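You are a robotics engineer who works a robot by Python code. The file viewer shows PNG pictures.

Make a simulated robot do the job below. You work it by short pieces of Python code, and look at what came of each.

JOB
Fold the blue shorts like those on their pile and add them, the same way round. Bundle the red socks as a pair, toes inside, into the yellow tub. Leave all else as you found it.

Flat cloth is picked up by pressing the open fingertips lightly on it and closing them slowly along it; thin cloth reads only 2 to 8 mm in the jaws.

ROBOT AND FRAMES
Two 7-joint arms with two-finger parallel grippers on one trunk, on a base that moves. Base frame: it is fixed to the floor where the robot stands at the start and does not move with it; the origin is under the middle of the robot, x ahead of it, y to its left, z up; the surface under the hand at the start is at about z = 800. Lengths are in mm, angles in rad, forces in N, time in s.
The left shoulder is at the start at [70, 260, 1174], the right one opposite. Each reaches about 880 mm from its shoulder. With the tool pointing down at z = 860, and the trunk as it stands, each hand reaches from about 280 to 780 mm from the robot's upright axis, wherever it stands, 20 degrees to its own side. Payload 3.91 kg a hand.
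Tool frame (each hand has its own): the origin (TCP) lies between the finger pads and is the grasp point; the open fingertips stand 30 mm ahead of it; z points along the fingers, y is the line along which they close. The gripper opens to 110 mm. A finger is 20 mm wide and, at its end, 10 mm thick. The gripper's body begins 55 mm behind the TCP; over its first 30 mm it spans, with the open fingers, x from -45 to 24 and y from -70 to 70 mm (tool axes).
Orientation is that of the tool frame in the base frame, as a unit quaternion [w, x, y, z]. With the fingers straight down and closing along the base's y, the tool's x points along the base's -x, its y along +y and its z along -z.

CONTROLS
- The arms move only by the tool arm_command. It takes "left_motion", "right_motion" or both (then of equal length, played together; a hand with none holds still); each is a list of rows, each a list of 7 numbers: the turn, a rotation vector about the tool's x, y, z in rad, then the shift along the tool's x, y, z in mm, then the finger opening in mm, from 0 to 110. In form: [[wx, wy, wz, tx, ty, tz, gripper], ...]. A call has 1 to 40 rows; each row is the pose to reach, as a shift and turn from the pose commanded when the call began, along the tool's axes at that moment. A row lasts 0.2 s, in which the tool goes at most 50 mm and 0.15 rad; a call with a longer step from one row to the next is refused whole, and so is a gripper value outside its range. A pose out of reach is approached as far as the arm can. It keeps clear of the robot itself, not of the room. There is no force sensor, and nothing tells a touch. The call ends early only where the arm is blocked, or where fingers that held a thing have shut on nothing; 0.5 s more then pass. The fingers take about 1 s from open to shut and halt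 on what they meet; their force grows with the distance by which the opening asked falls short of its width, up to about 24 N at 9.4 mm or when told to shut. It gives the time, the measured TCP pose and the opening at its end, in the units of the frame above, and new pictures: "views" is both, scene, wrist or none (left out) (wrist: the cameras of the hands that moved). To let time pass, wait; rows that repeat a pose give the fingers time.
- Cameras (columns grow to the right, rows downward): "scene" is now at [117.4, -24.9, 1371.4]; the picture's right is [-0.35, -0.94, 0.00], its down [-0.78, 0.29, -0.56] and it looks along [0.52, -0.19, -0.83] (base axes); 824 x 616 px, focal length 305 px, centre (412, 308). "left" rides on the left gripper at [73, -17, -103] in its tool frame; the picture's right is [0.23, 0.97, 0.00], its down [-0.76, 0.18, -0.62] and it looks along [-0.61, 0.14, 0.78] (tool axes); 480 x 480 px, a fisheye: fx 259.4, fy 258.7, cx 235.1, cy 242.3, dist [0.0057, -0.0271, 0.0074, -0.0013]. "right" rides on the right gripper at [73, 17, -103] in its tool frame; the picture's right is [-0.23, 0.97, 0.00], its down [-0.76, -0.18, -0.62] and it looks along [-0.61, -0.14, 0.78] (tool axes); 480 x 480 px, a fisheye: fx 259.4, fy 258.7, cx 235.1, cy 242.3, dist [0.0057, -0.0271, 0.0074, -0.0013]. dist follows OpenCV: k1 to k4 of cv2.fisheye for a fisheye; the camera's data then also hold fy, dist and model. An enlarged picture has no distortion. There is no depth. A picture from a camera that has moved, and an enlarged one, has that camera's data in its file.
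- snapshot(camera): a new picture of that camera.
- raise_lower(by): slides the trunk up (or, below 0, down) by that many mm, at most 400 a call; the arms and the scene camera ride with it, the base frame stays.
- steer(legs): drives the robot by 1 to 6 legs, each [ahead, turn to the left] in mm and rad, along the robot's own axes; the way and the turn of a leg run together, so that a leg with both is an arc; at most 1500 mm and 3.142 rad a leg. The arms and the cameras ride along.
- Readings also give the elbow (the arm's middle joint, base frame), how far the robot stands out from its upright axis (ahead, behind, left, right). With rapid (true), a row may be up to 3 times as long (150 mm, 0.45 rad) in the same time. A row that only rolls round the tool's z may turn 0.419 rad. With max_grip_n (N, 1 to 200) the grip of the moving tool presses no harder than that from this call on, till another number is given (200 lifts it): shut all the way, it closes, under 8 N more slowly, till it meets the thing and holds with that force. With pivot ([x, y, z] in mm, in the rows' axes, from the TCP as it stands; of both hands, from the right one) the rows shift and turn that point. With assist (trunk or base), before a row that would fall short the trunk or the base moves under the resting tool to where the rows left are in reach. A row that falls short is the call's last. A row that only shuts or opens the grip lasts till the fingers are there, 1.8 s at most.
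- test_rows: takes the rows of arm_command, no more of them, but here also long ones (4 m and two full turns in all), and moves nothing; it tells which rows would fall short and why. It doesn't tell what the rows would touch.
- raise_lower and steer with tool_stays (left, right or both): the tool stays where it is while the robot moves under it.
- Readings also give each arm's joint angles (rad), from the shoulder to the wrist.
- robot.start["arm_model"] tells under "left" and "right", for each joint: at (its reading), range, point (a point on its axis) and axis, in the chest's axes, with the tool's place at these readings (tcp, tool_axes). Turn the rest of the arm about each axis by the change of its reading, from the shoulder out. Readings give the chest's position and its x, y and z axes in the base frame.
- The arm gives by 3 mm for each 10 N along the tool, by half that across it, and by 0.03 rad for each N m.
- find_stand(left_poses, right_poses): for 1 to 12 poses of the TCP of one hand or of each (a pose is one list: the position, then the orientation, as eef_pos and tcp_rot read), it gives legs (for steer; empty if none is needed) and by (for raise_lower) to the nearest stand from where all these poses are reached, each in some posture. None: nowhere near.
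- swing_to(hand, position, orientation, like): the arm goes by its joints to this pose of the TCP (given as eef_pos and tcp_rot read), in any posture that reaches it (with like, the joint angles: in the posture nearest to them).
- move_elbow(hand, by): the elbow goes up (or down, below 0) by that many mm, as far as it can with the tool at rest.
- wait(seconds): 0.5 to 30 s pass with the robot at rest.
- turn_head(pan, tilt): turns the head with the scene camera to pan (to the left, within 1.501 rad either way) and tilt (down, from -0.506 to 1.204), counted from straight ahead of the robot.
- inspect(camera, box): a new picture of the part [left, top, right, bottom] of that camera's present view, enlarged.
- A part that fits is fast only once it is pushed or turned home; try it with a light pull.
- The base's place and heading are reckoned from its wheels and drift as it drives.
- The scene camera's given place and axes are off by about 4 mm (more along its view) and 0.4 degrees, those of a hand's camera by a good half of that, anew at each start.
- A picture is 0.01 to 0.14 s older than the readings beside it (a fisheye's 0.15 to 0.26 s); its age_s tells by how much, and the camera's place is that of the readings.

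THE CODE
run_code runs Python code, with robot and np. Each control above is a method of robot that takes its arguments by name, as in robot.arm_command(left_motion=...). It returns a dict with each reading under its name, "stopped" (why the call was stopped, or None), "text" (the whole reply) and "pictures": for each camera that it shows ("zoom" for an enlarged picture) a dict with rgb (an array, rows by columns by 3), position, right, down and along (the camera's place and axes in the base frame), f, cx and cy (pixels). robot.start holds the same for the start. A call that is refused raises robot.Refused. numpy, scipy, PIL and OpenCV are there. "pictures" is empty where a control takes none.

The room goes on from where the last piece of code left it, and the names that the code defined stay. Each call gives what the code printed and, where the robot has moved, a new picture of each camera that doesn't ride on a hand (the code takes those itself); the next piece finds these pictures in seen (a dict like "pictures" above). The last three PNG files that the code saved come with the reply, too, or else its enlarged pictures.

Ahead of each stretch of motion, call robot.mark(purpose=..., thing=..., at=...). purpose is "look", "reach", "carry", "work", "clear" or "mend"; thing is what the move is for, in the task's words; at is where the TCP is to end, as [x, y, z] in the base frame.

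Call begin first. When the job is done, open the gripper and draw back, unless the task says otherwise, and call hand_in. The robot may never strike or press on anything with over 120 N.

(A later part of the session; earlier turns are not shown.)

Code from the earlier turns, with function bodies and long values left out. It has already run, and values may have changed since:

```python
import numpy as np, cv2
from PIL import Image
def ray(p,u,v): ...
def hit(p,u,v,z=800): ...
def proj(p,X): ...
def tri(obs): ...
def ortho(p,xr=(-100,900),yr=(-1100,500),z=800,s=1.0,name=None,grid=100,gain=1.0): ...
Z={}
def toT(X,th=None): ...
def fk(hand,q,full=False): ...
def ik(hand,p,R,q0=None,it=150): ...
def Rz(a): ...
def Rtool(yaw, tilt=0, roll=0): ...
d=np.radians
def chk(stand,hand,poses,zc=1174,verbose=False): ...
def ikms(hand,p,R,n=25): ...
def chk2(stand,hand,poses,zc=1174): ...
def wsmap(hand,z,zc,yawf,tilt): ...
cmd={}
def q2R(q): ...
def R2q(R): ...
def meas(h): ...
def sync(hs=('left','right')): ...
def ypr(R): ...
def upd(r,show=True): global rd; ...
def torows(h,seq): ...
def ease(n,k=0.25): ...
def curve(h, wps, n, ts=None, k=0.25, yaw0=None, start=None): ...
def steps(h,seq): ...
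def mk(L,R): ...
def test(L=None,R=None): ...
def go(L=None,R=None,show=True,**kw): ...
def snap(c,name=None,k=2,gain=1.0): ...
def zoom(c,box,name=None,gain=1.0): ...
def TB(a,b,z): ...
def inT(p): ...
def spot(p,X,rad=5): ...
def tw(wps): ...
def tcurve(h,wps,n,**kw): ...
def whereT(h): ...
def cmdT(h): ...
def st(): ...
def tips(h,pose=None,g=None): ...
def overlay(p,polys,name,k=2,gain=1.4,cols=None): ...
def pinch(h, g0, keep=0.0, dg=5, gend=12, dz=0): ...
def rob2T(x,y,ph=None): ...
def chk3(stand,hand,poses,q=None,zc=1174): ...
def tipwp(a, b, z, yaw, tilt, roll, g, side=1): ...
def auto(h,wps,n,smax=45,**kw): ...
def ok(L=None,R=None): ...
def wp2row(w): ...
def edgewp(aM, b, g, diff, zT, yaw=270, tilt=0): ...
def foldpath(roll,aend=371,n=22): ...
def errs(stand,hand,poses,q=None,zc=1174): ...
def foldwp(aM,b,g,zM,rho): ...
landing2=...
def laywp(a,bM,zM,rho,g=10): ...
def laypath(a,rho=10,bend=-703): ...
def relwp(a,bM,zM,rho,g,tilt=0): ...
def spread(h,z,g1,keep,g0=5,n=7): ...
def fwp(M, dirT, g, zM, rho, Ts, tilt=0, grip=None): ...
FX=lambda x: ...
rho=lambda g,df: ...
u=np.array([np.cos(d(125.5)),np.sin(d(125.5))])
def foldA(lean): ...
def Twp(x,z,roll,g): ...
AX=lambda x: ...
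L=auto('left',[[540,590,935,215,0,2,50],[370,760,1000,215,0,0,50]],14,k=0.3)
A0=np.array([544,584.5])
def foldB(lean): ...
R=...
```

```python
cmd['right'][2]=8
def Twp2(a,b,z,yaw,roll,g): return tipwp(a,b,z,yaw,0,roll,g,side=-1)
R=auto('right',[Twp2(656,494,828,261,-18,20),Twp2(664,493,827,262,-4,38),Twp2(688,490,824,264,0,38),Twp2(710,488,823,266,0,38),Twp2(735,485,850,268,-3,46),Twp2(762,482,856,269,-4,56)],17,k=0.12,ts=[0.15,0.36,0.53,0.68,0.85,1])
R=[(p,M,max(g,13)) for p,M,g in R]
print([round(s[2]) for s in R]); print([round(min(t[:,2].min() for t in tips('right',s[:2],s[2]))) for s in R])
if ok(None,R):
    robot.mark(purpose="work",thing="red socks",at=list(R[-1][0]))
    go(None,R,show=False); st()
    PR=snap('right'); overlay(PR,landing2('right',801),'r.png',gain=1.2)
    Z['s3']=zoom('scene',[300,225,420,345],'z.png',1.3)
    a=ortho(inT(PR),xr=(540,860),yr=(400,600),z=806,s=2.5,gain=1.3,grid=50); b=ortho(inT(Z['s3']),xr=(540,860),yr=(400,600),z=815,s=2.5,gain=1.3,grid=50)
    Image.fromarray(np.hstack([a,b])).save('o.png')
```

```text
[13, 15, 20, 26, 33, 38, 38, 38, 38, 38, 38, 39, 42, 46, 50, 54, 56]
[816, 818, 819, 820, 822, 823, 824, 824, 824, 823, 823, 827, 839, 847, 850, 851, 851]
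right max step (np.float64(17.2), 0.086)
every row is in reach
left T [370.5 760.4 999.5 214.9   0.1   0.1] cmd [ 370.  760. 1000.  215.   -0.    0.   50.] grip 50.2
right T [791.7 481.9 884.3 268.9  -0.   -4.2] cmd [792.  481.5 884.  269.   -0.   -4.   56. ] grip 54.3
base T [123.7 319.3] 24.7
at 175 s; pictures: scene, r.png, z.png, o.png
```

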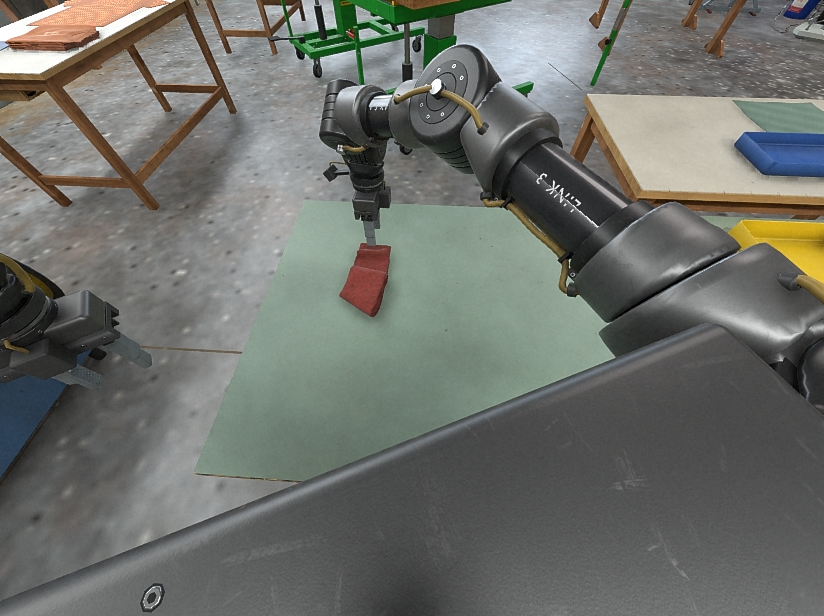

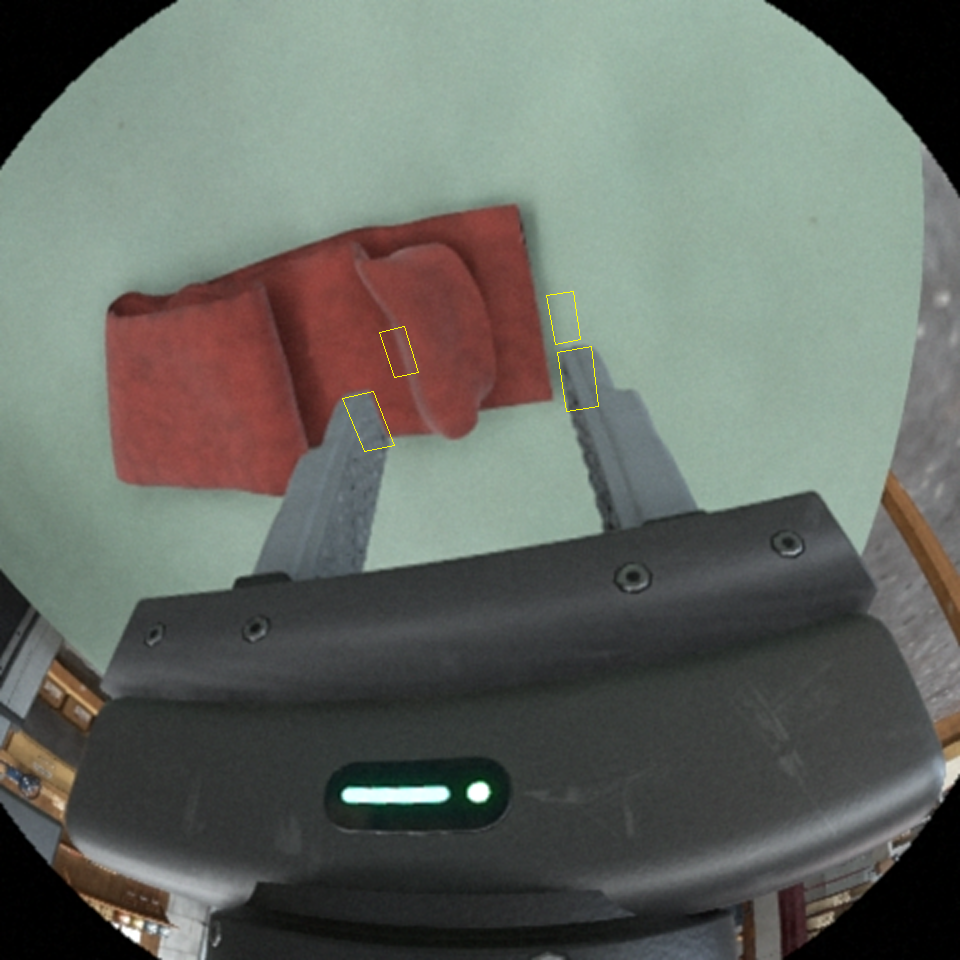

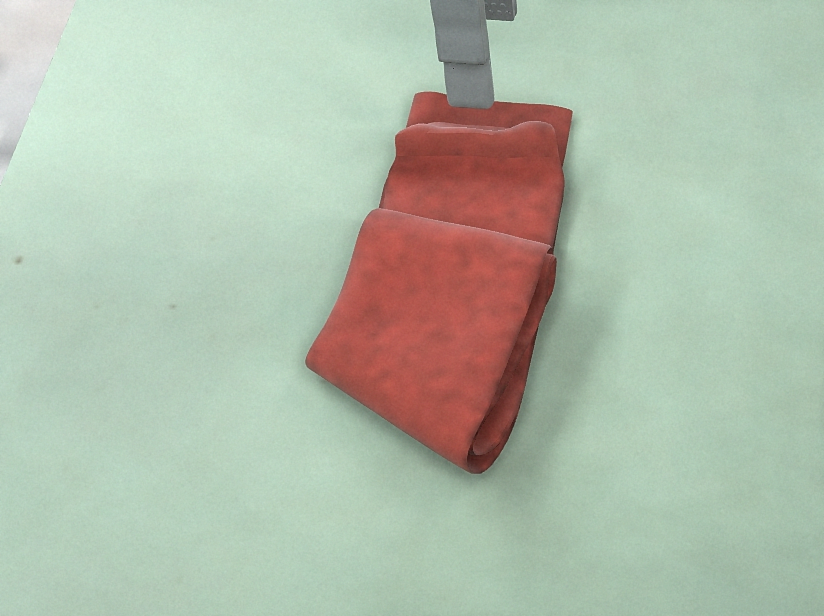

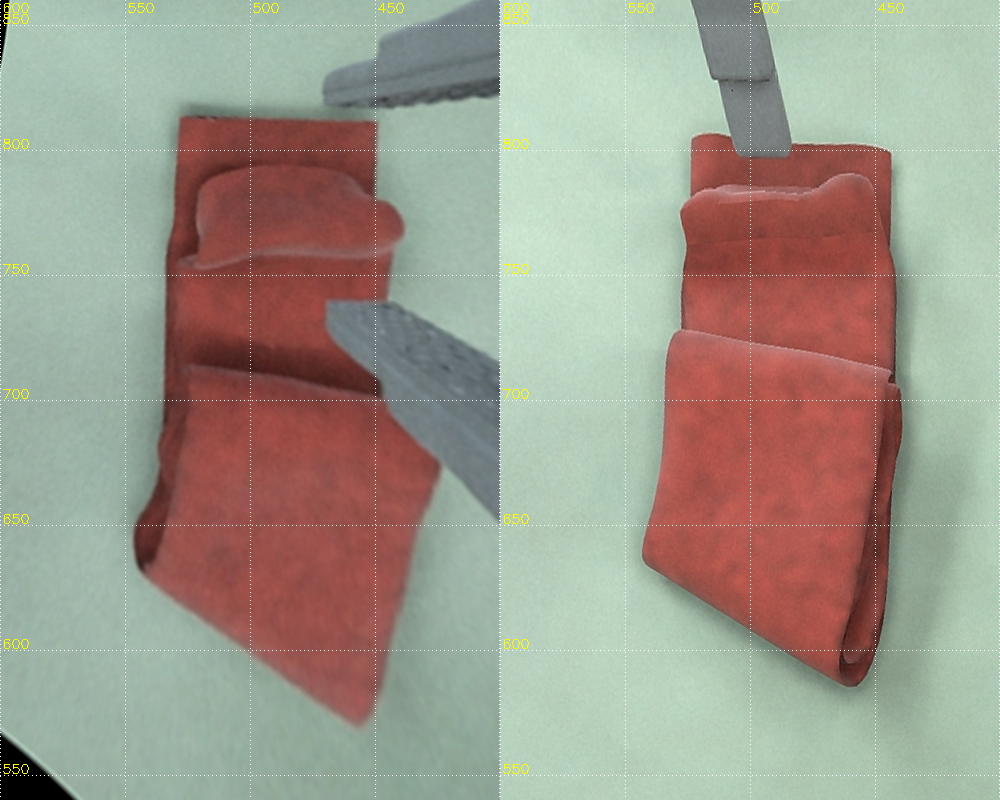

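```python
MC=(771,487)
R=auto('right',[fwp(MC,0,52,803,rho(52,5),1)],7,k=0.5)
if ok(None,R):
    robot.mark(purpose="reach",thing="red socks",at=list(R[-1][0]))
    go(None,R,show=False); st(); print([t[:,2].round(1) for t in tips('right')])
    snap('right','r0.png',gain=1.3,k=1.5)
    R=[wp2row(fwp(MC,0,g,797.7+df,rho(g,df),1)) for g,df in [(46,5.2),(41,5.3),(36,5.3),(31,5.3),(26,5.2),(21,5),(16,4.5)]]
    e=wp2row(fwp(MC,0,8,802.5,11,1,grip=0)); R+=[e,e]
    if ok(None,R):
        go(None,R,show=False); st(); print([t[:,2].round(1) for t in tips('right')])
    PR=snap('right','r.png',gain=1.3)
    Z['s3']=zoom('scene',[300,225,420,345],'z.png',1.3)
```

```text
right max step (np.float64(12.0), 0.005)
every row is in reach
left T [369.7 760.2 999.7 214.9   0.1   0.1] cmd [ 370.  760. 1000.  215.   -0.    0.   50.] grip 50.2
right T [798.6 486.3 833.2 269.8   0.1  -4.5] cmd [799.3 487.  830.8 270.   -0.   -4.6  52. ] grip 51.7
base T [123.7 319.3] 24.7
[array([801.3, 801.2, 800.4, 800.5]), array([805.4, 805.3, 806.1, 806.2])]
right max step (np.float64(3.5), 0.018)
every row is in reach
left T [369.5 760.1 999.8 214.9   0.1   0.1] cmd [ 370.  760. 1000.  215.   -0.    0.   50.] grip 50.2
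right T [780.9 486.4 834.4 269.6  -0.4  -9.8] cmd [780.7 487.  831.2 270.   -0.  -11.    0. ] grip 4.9
base T [123.7 319.3] 24.7
[array([804.4, 804.5, 802.8, 802.7]), array([805.2, 805.3, 807. , 806.9])]
at 180 s; pictures: scene, r0.png, r.png, z.png
```

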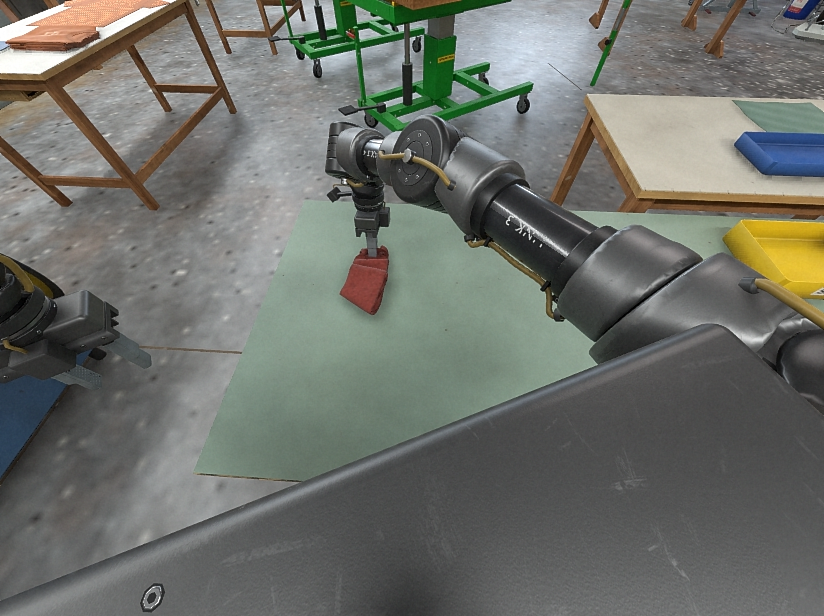

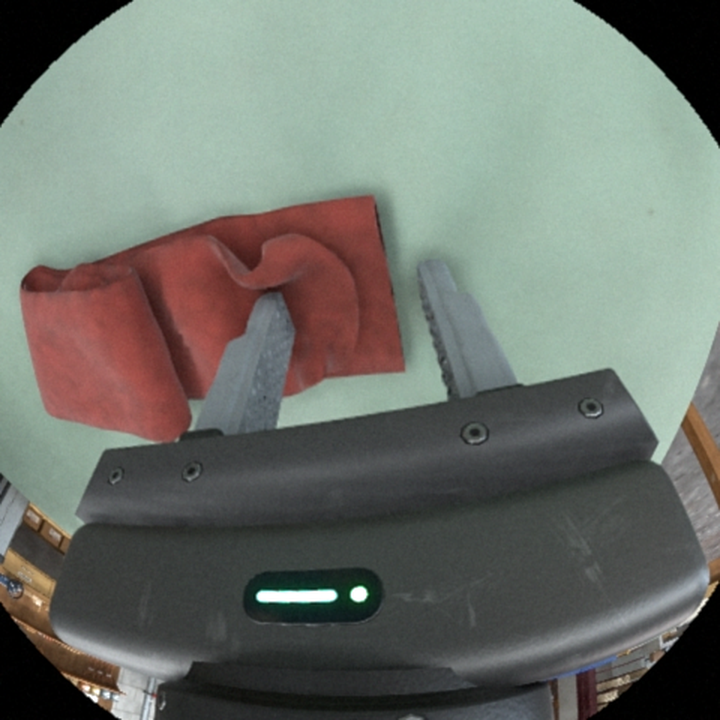

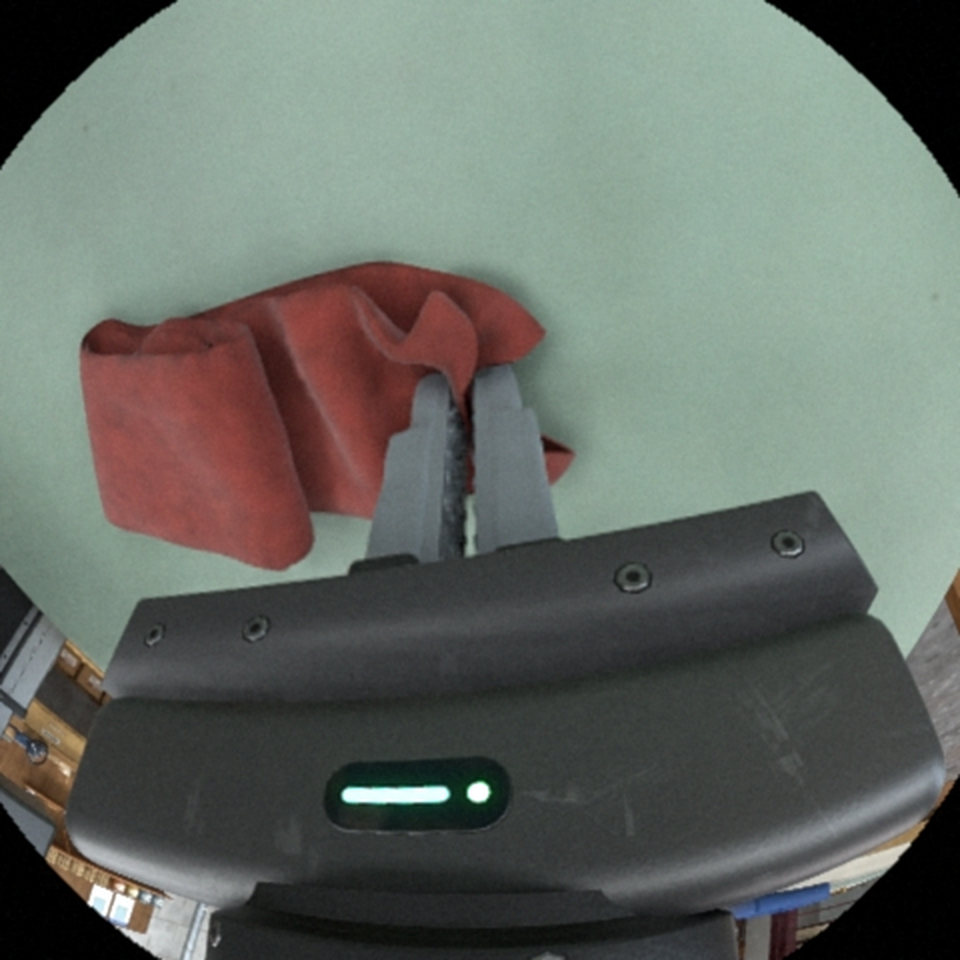

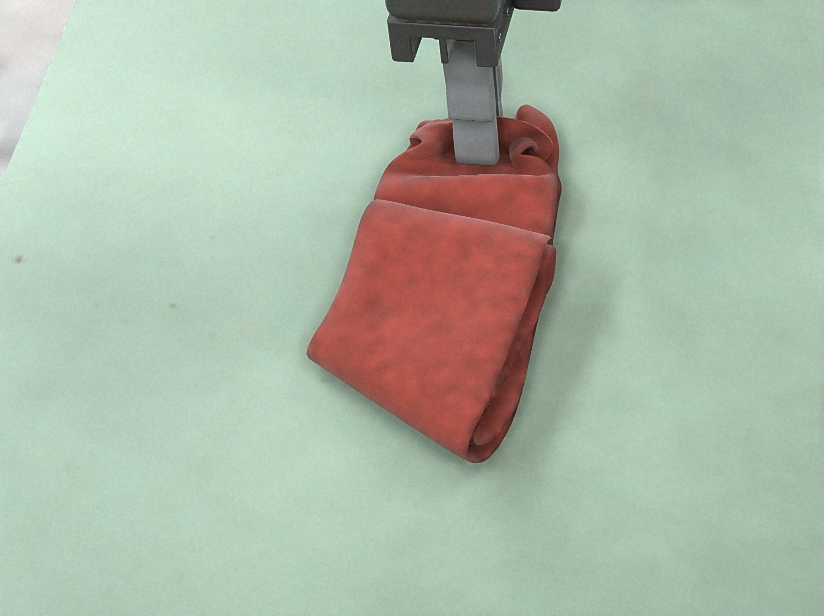

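```python
R=auto('right',[fwp((760,487),0,8,830,4,1,grip=0),fwp((740,487),0,8,850,-6,1,grip=0)],7,k=0.4)
if ok(None,R):
    robot.mark(purpose="work",thing="red socks",at=list(R[-1][0]))
    go(None,R,show=False); st()
    PR=snap('right','r.png',gain=1.3)
    Z['s3']=zoom('scene',[300,215,420,335],'z.png',1.3)
```

```text
right max step (np.float64(13.6), 0.061)
every row is in reach
left T [369.8 760.6 999.5 214.9   0.1   0.2] cmd [ 370.  760. 1000.  215.   -0.    0.   50.] grip 50.2
right T [739.9 487.  880.4 269.5  -0.2   6.9] cmd [740.8 487.  880.3 270.   -0.    6.    0. ] grip 4.9
base T [123.7 319.3] 24.7
at 181 s; pictures: scene, r.png, z.png
```

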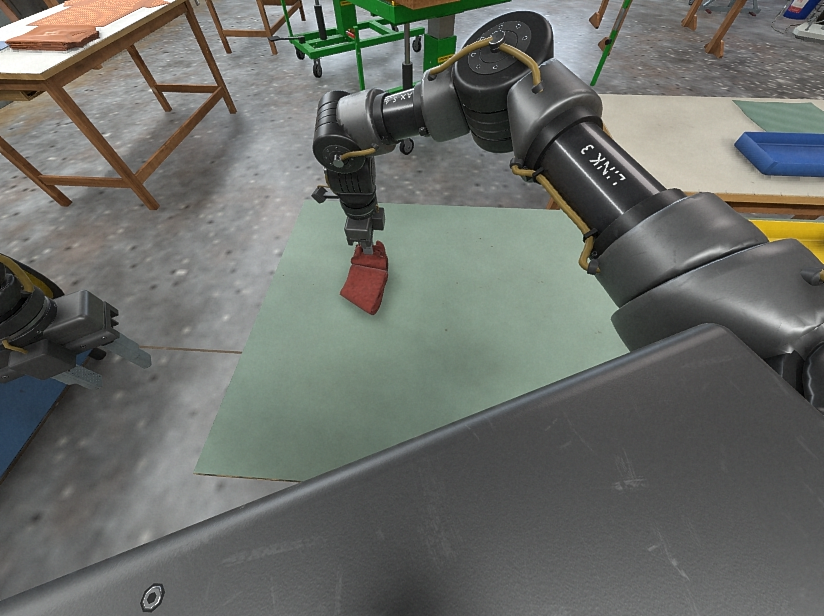

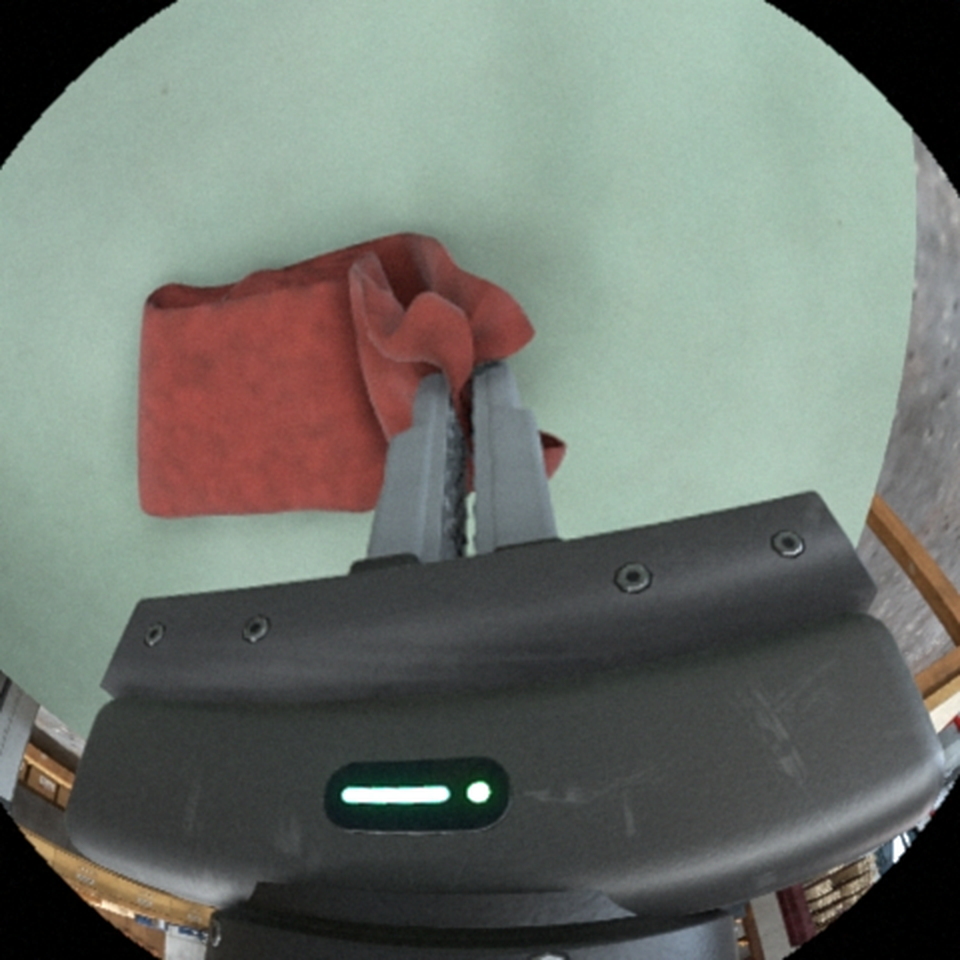

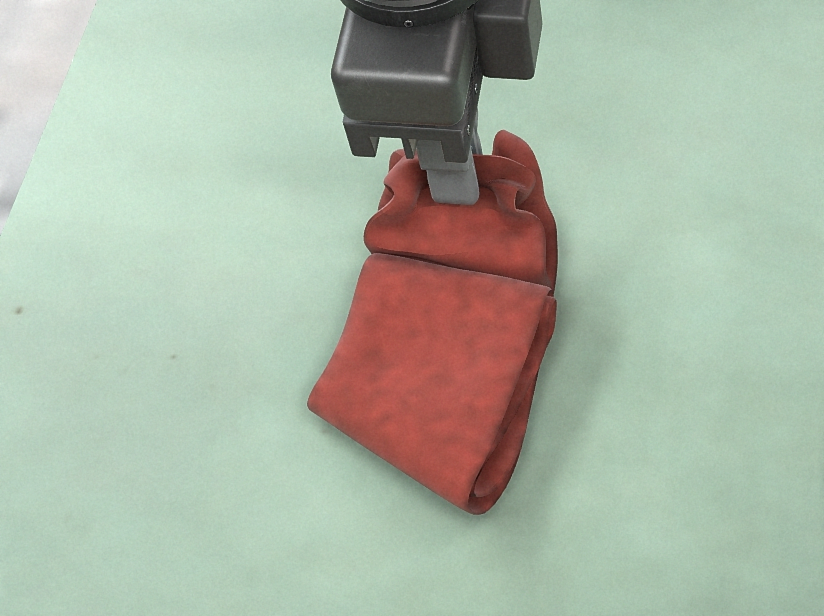

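```python
def foldC(lean):
    return auto('right',[fwp((715,488),-1,8,858,-lean*0.55,1,grip=0),fwp((688,490),-3,8,848,-lean*0.9,1,grip=0),fwp((668,492),-5,8,833,-lean,1,grip=0)],9,k=0.3,ts=[0.36,0.7,1])
for lean in (33,27,20):
    R=foldC(lean)
    if ok(None,R):
        robot.mark(purpose="work",thing="red socks",at=list(R[-1][0]))
        go(None,R,show=False); st(); print([t[:,2].round(1) for t in tips('right')])
        PR=snap('right','r.png',gain=1.3)
        Z['s3']=zoom('scene',[300,215,420,335],'z.png',1.3)
        PL=snap('left','l.png',gain=1.3)
        break
```

```text
right max step (np.float64(15.1), 0.096)
every row is in reach
left T [370.  760.3 999.6 214.9   0.1   0.1] cmd [ 370.  760. 1000.  215.   -0.    0.   50.] grip 50.2
right T [654.1 492.7 858.5 264.6  -0.5  33.9] cmd [655.1 493.1 860.3 265.   -0.   33.    0. ] grip 4.6
base T [123.7 319.3] 24.7
[array([834.8, 835. , 840.5, 840.4]), array([832.2, 832.4, 826.8, 826.7])]
at 184 s; pictures: scene, r.png, z.png, l.png
```

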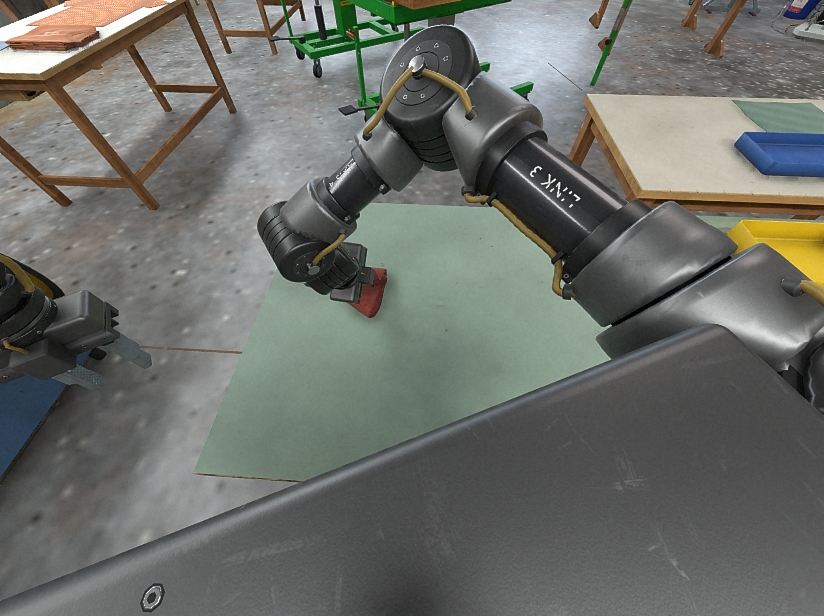

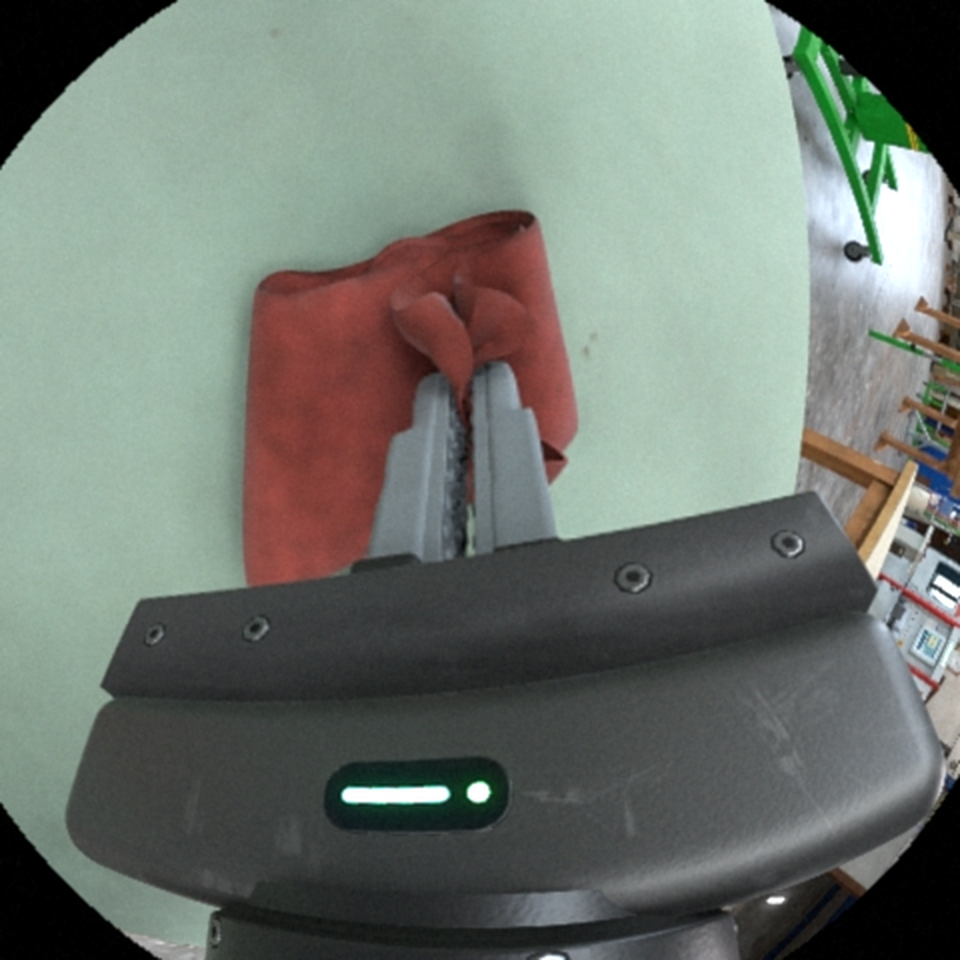

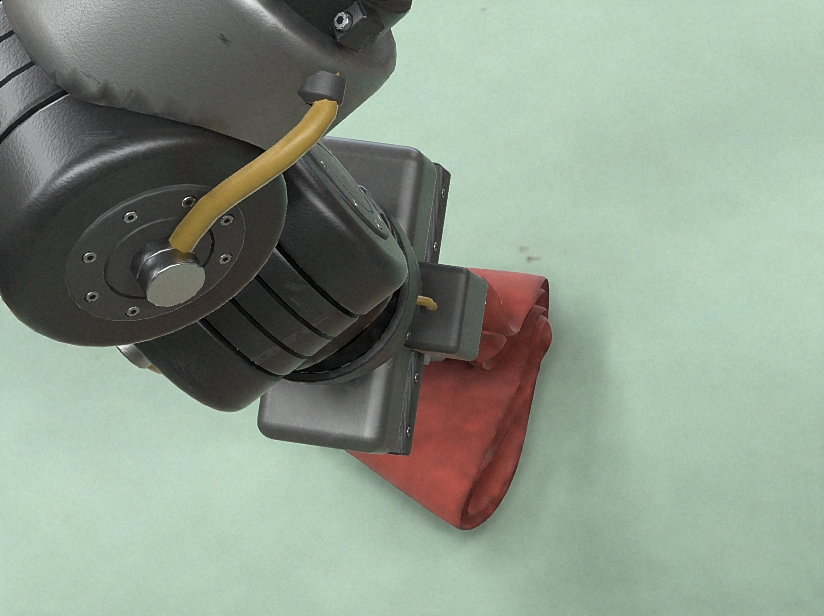

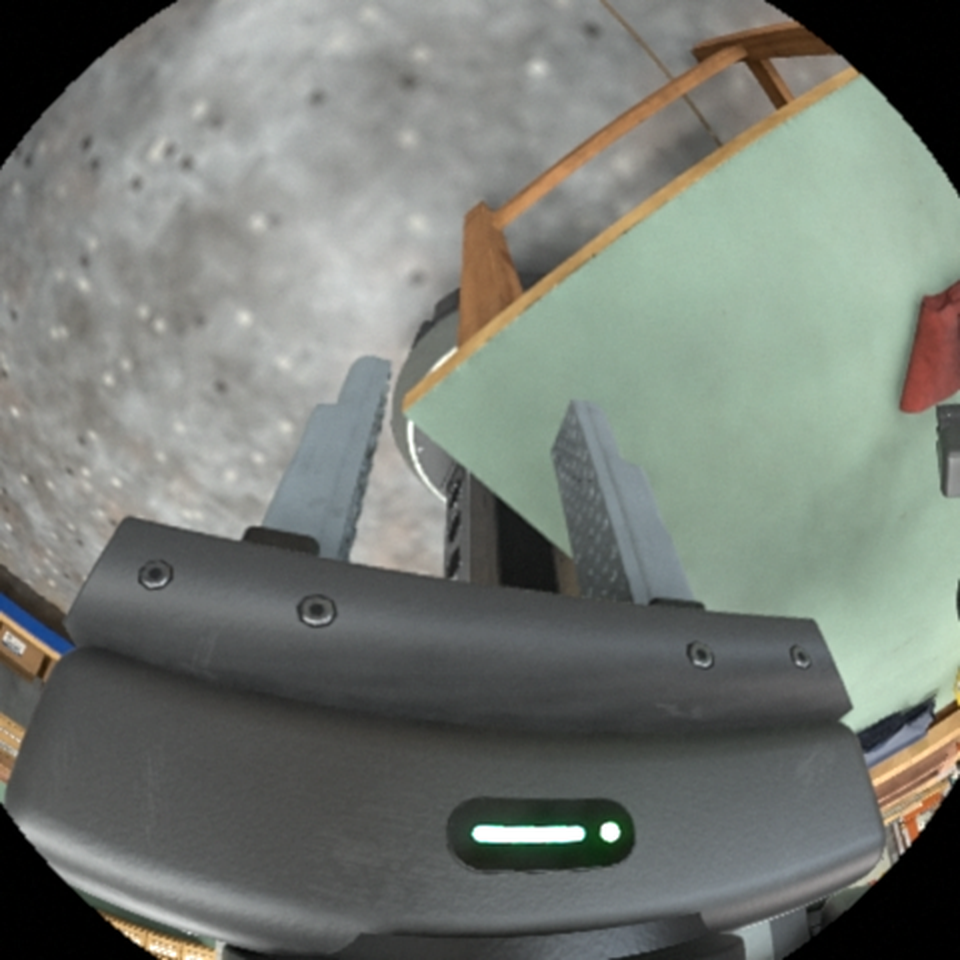

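```python
cmd['right'][2]=5
def Twp3(a,b,z,yaw,roll,g): return tipwp(a,b,z,yaw,0,roll,g,side=1)
R=auto('right',[Twp3(674,491,836,265,22,18),Twp3(668,492,831,265,6,36),Twp3(648,493,825,265,0,38),Twp3(628,495,824,265,0,38),[612,496,895,255,0,0,50],[635,494,905,215,0,0,85],[658,490,895,177,0,0,110]],26,k=0.08,ts=[0.09,0.21,0.33,0.43,0.58,0.79,1])
R=[(p,M,max(g,12)) for p,M,g in R]
print([round(s[2]) for s in R]); print([round(min(t[:,2].min() for t in tips('right',s[:2],s[2]))) for s in R])
if ok(None,R):
    robot.mark(purpose="work",thing="red socks",at=list(R[-1][0]))
    go(None,R,show=False); st()
    PR=snap('right'); overlay(PR,landing2('right',803),'r.png',gain=1.2)
    Z['s3']=zoom('scene',[315,240,415,340],'z.png',1.3)
```

```text
[12, 12, 16, 22, 29, 35, 36, 37, 38, 38, 38, 38, 38, 40, 43, 47, 51, 56, 63, 70, 76, 83, 88, 93, 97, 102, 106, 109, 110]
[826, 826, 826, 825, 825, 826, 826, 826, 826, 825, 824, 824, 825, 834, 848, 860, 866, 869, 871, 873, 874, 875, 875, 874, 873, 871, 869, 866, 865]
right max step (np.float64(13.8), 0.141)
every row is in reach
left T [370.2 760.4 999.4 214.9   0.1   0.1] cmd [ 370.  760. 1000.  215.   -0.    0.   50.] grip 50.2
right T [656.8 489.7 893.4 176.9  -0.7  -0.5] cmd [658. 490. 895. 177.  -0.   0. 110.] grip 109.1
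base T [123.7 319.3] 24.7
at 190 s; pictures: scene, r.png, z.png
```

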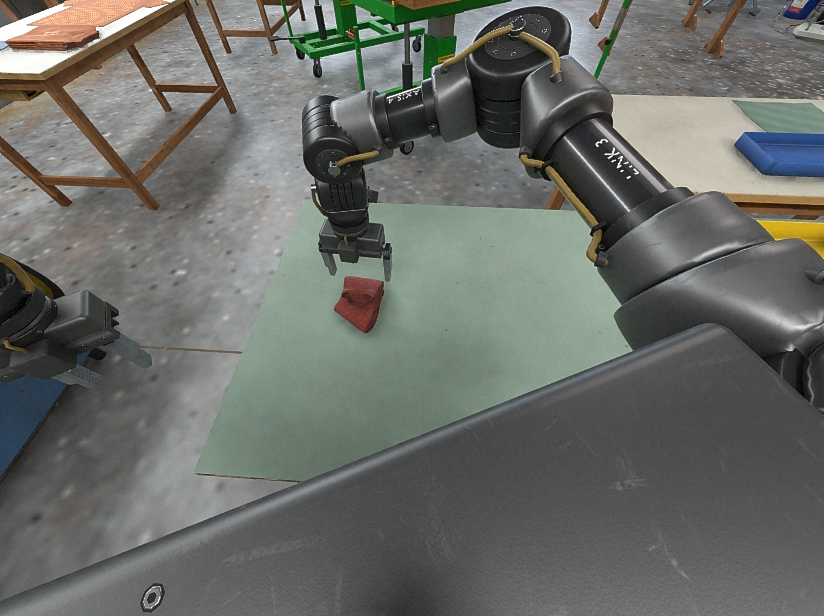

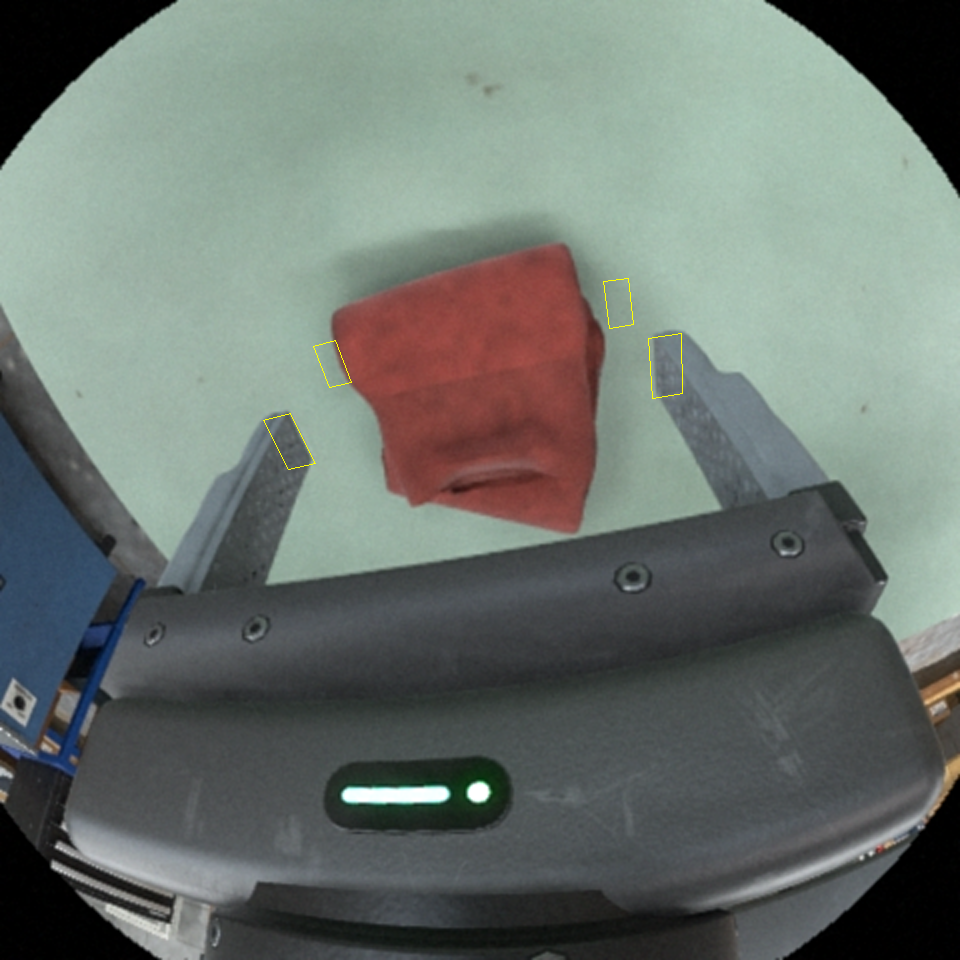

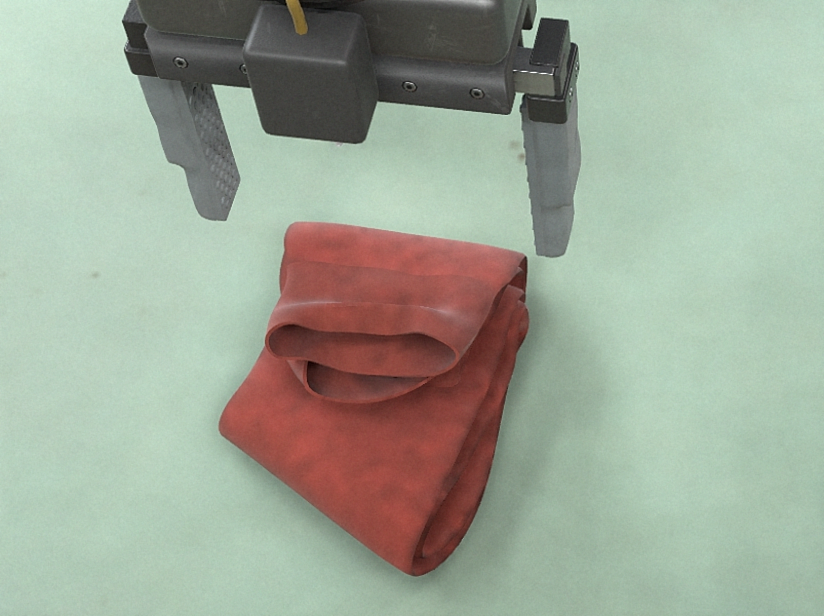

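```python
a=ortho(inT(PR),xr=(520,720),yr=(400,600),z=815,s=3,gain=1.3,grid=50); b=ortho(inT(Z['s3']),xr=(520,720),yr=(400,600),z=815,s=3,gain=1.3,grid=50)
Image.fromarray(np.hstack([a,b])).save('o.png')
for nm,o in [('C left',[(Z['s3'],287,228),(PR,333/2,316/2)]),('C right',[(Z['s3'],526,259),(PR,568/2,246/2)]),('B right',[(Z['s3'],415,574),(PR,577/2,530/2)]),('cuff',[(Z['s3'],266,335),(PR,413/2,504/2)])]:
    X,res=tri(o); print(nm,toT(X),X[2].round(1),res)
```

```text
C left [684.05 536.18] 822.4 [2.5 2.5]
C right [683.39 447.5 ] 814.8 [0.9 0.9]
B right [546.88 467.89] 812.0 [0.8 0.8]
cuff [614.45 525.49] 850.6 [1.1 1.1]
at 190 s; pictures: o.png
```

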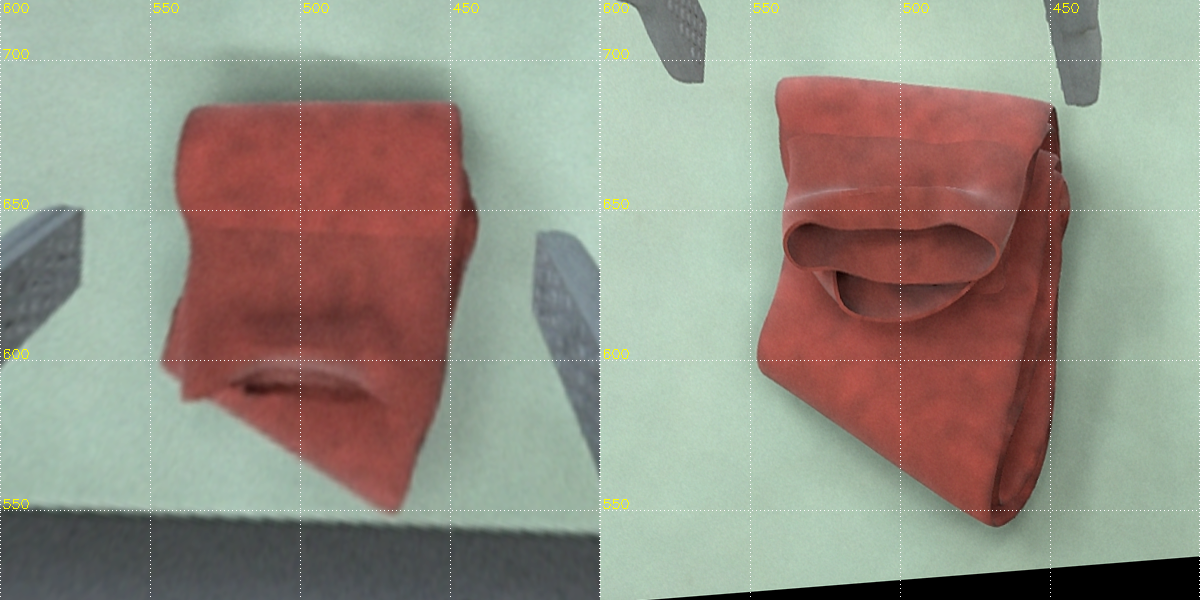

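```python
R=auto('right',[[642,493.5,850,177,0,0,110],[640,493.5,831.5,177,0,0,110]],7,k=0.45)
p,M,_=R[-1]; R+=[(p,M,g) for g in (100,90,81,72,63,54,45,45)]
if ok(None,R):
    robot.mark(purpose="reach",thing="red socks",at=list(R[-1][0]))
    go(None,R,show=False,max_grip_n=8); st()
    PR=snap('right','r.png',gain=1.2)
    Z['s3']=zoom('scene',[315,240,415,340],'z.png',1.3)
```

```text
right max step (np.float64(13.9), 0.0)
every row is in reach
left T [370.2 760.2 999.5 214.9   0.1   0.1] cmd [ 370.  760. 1000.  215.   -0.    0.   50.] grip 50.2
right T [640.  494.  830.  176.9  -0.7  -0.3] cmd [640.  493.5 831.5 177.   -0.    0.   45. ] grip 44.8
base T [123.7 319.3] 24.7
at 197 s; pictures: scene, r.png, z.png
```

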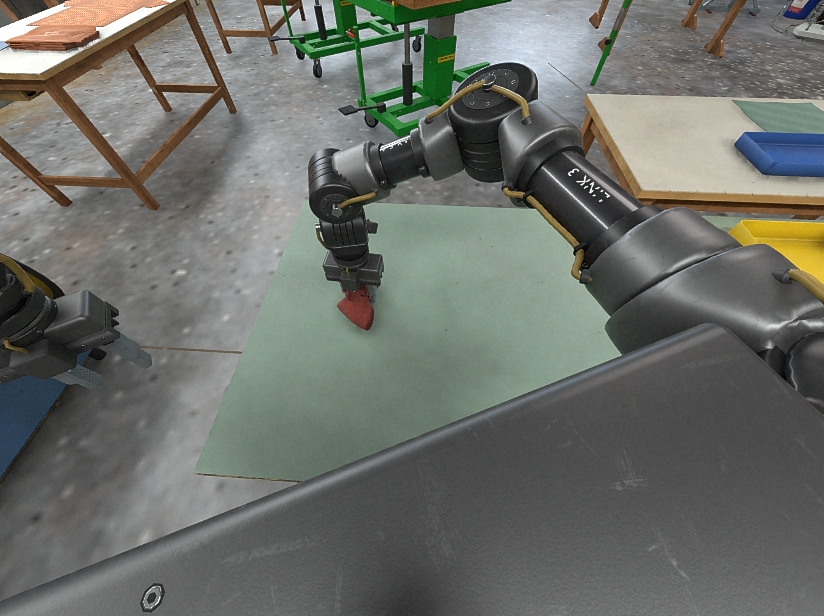

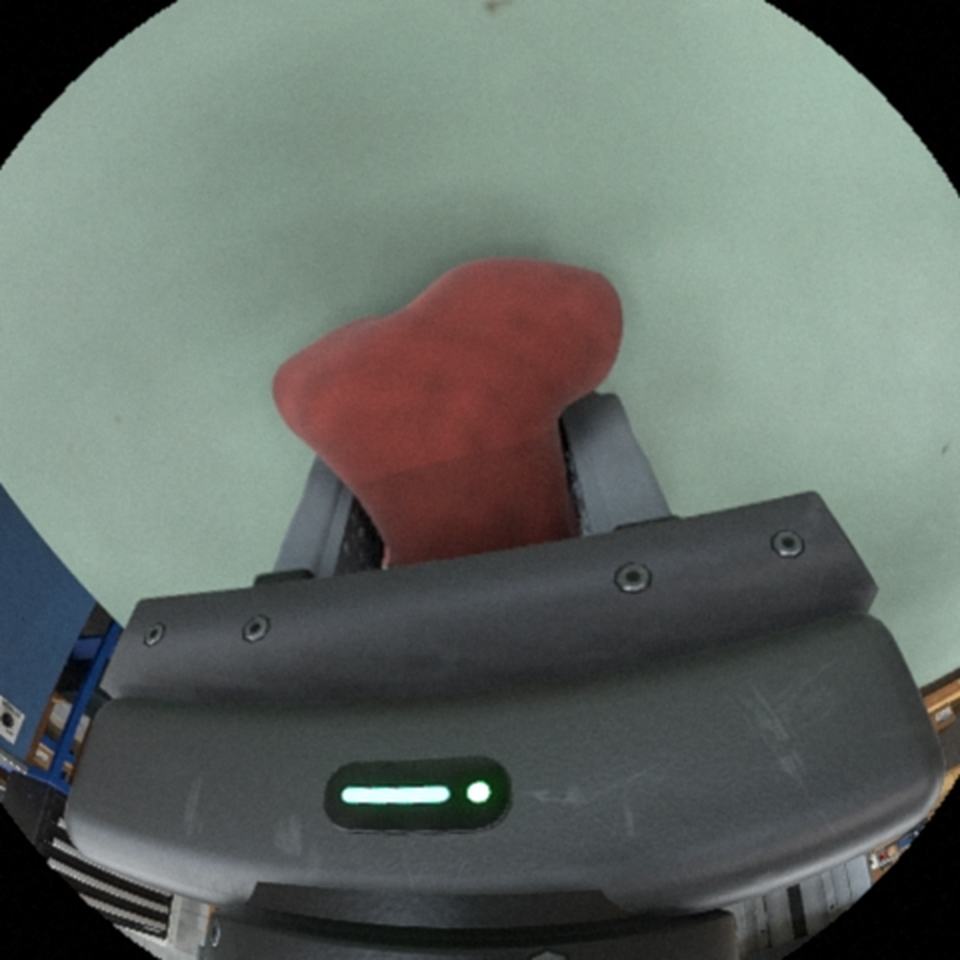

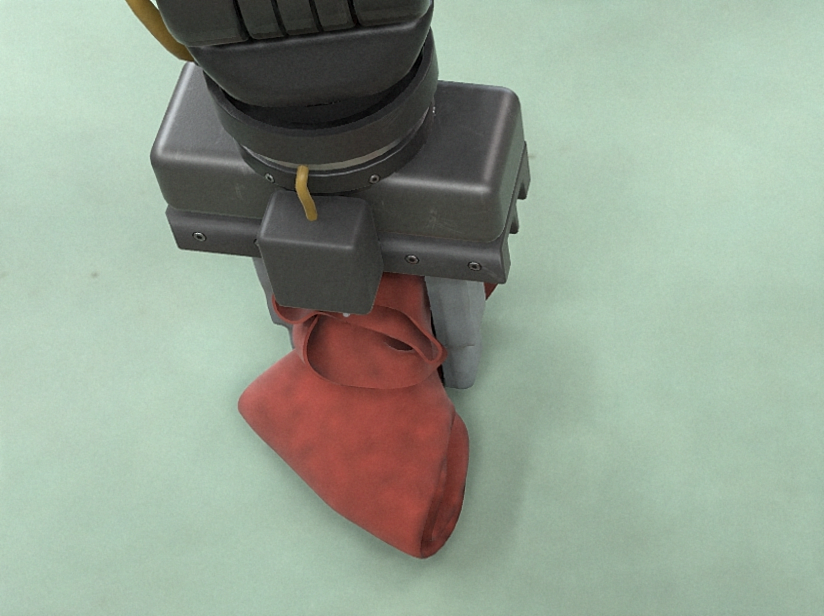

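```python
p,M,_=cmd['right']; R=[(p,M,38),(p,M,31)]
ra,rb=rob2T(520,-290)
R+=tcurve('right',[[642,490,880,177,0,0,31],[ra,rb,980,185,0,0,31]],12,k=0.35,start=[p,M,31])
if ok(None,R):
    robot.mark(purpose="carry",thing="red socks",at=list(R[-1][0]))
    go(None,R,show=False); st()
    PR=snap('right','r.png',gain=1.2)
    S=snap('scene'); uu,vv=proj(S,cmd['right'][0]+[0,0,-20])
    Z['s3']=zoom('scene',[uu-60,vv-50,uu+60,vv+60],'z.png',1.3)
```

```text
right max step (np.float64(41.7), 0.026)
every row is in reach
left T [370.1 760.4 999.4 214.9   0.1   0.1] cmd [ 370.  760. 1000.  215.   -0.    0.   50.] grip 50.2
right T [713.6 271.7 977.6 184.5  -0.8  -0.3] cmd [717.3 273.1 980.  185.   -0.    0.   31. ] grip 32.3
base T [123.7 319.3] 24.7
at 202 s; pictures: scene, r.png, z.png
```

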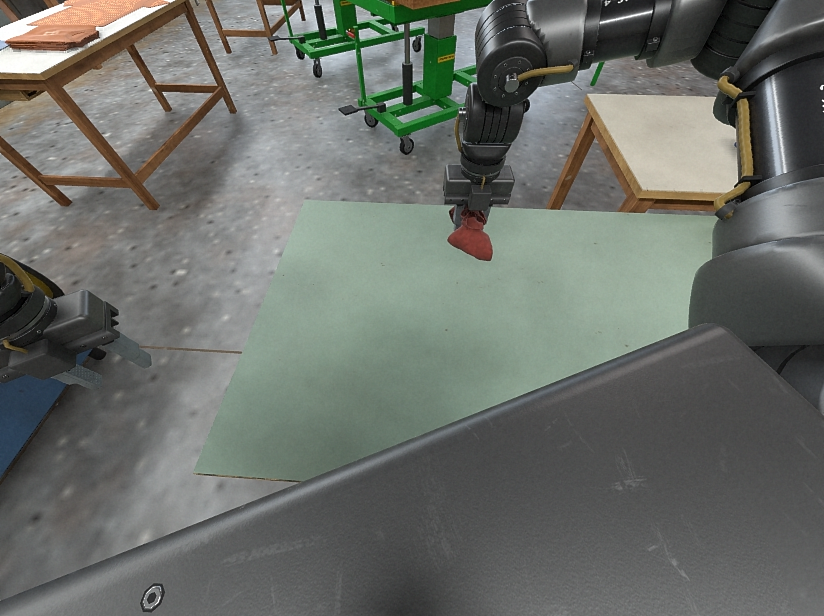

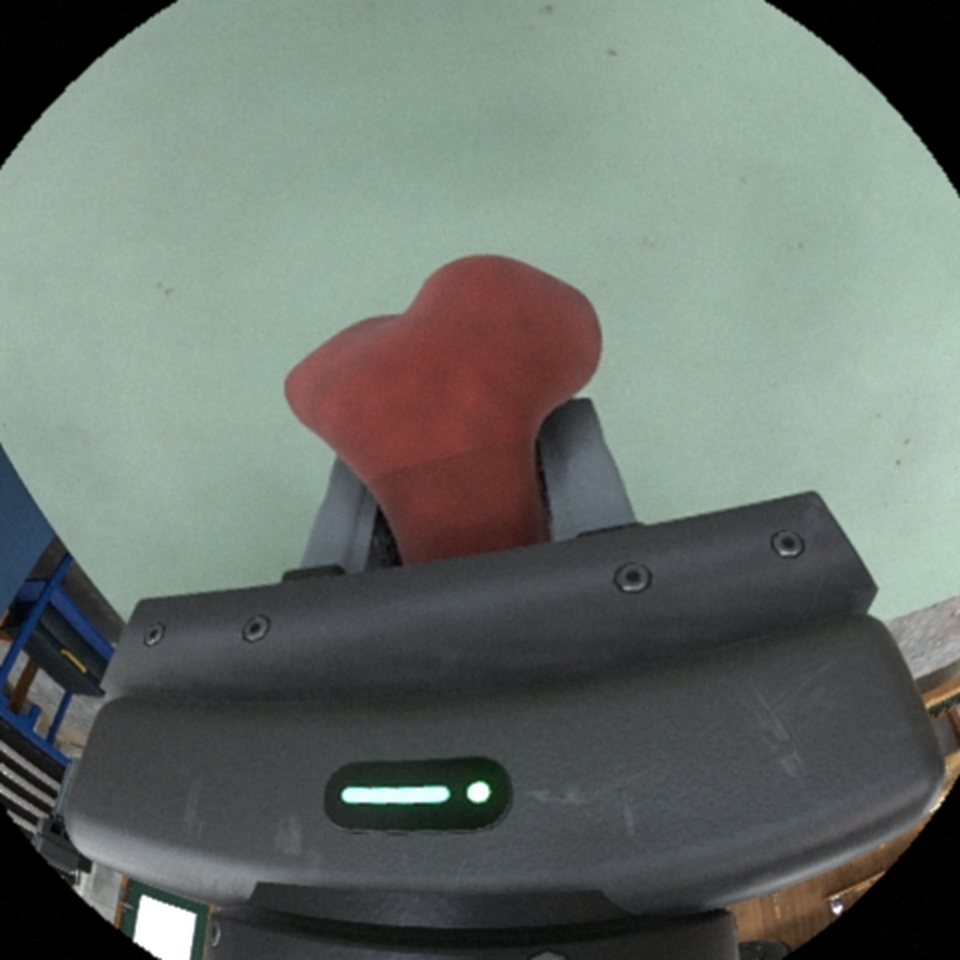

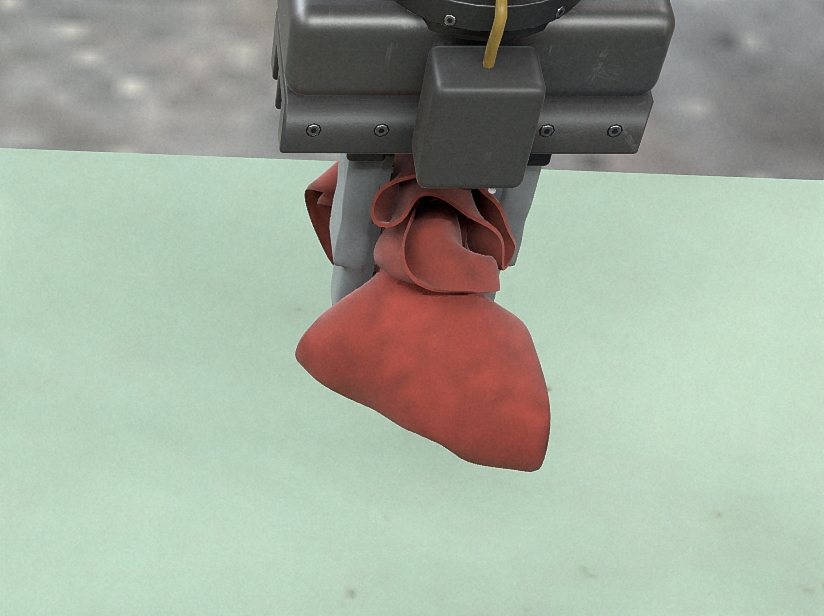

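```python
robot.mark(purpose="carry",thing="red socks",at=list(TB(665,-495,980)))
r=robot.steer(legs=[[0,float(d(62.5))],[-650,0],[0,float(d(-74))]]); upd(r,False); sync(); st(); print(r['stopped'])
S10=r['pictures']['scene']
PR=snap('right','r.png',gain=1.1)
ortho(inT(S10),xr=(450,1050),yr=(-850,-300),z=803,s=1.5,name='o.png',gain=1.0,grid=50);
```

```text
left T [ 168.   165.5 1000.7  235.8    0.1    0.1] cmd [ 168.   165.5 1000.7  235.8    0.1    0.1   50. ] grip 50.2
right T [ 662.1 -170.4  977.6  205.4   -0.7   -0.3] cmd [ 662.1 -170.4  977.6  205.4   -0.7   -0.3   31. ] grip 31.5
base T [  96.6 -329.5] 45.7
stopped in leg 3: the held thing left the tool; the commanded pose is now the measured one
at 213 s; pictures: scene, r.png, o.png
```

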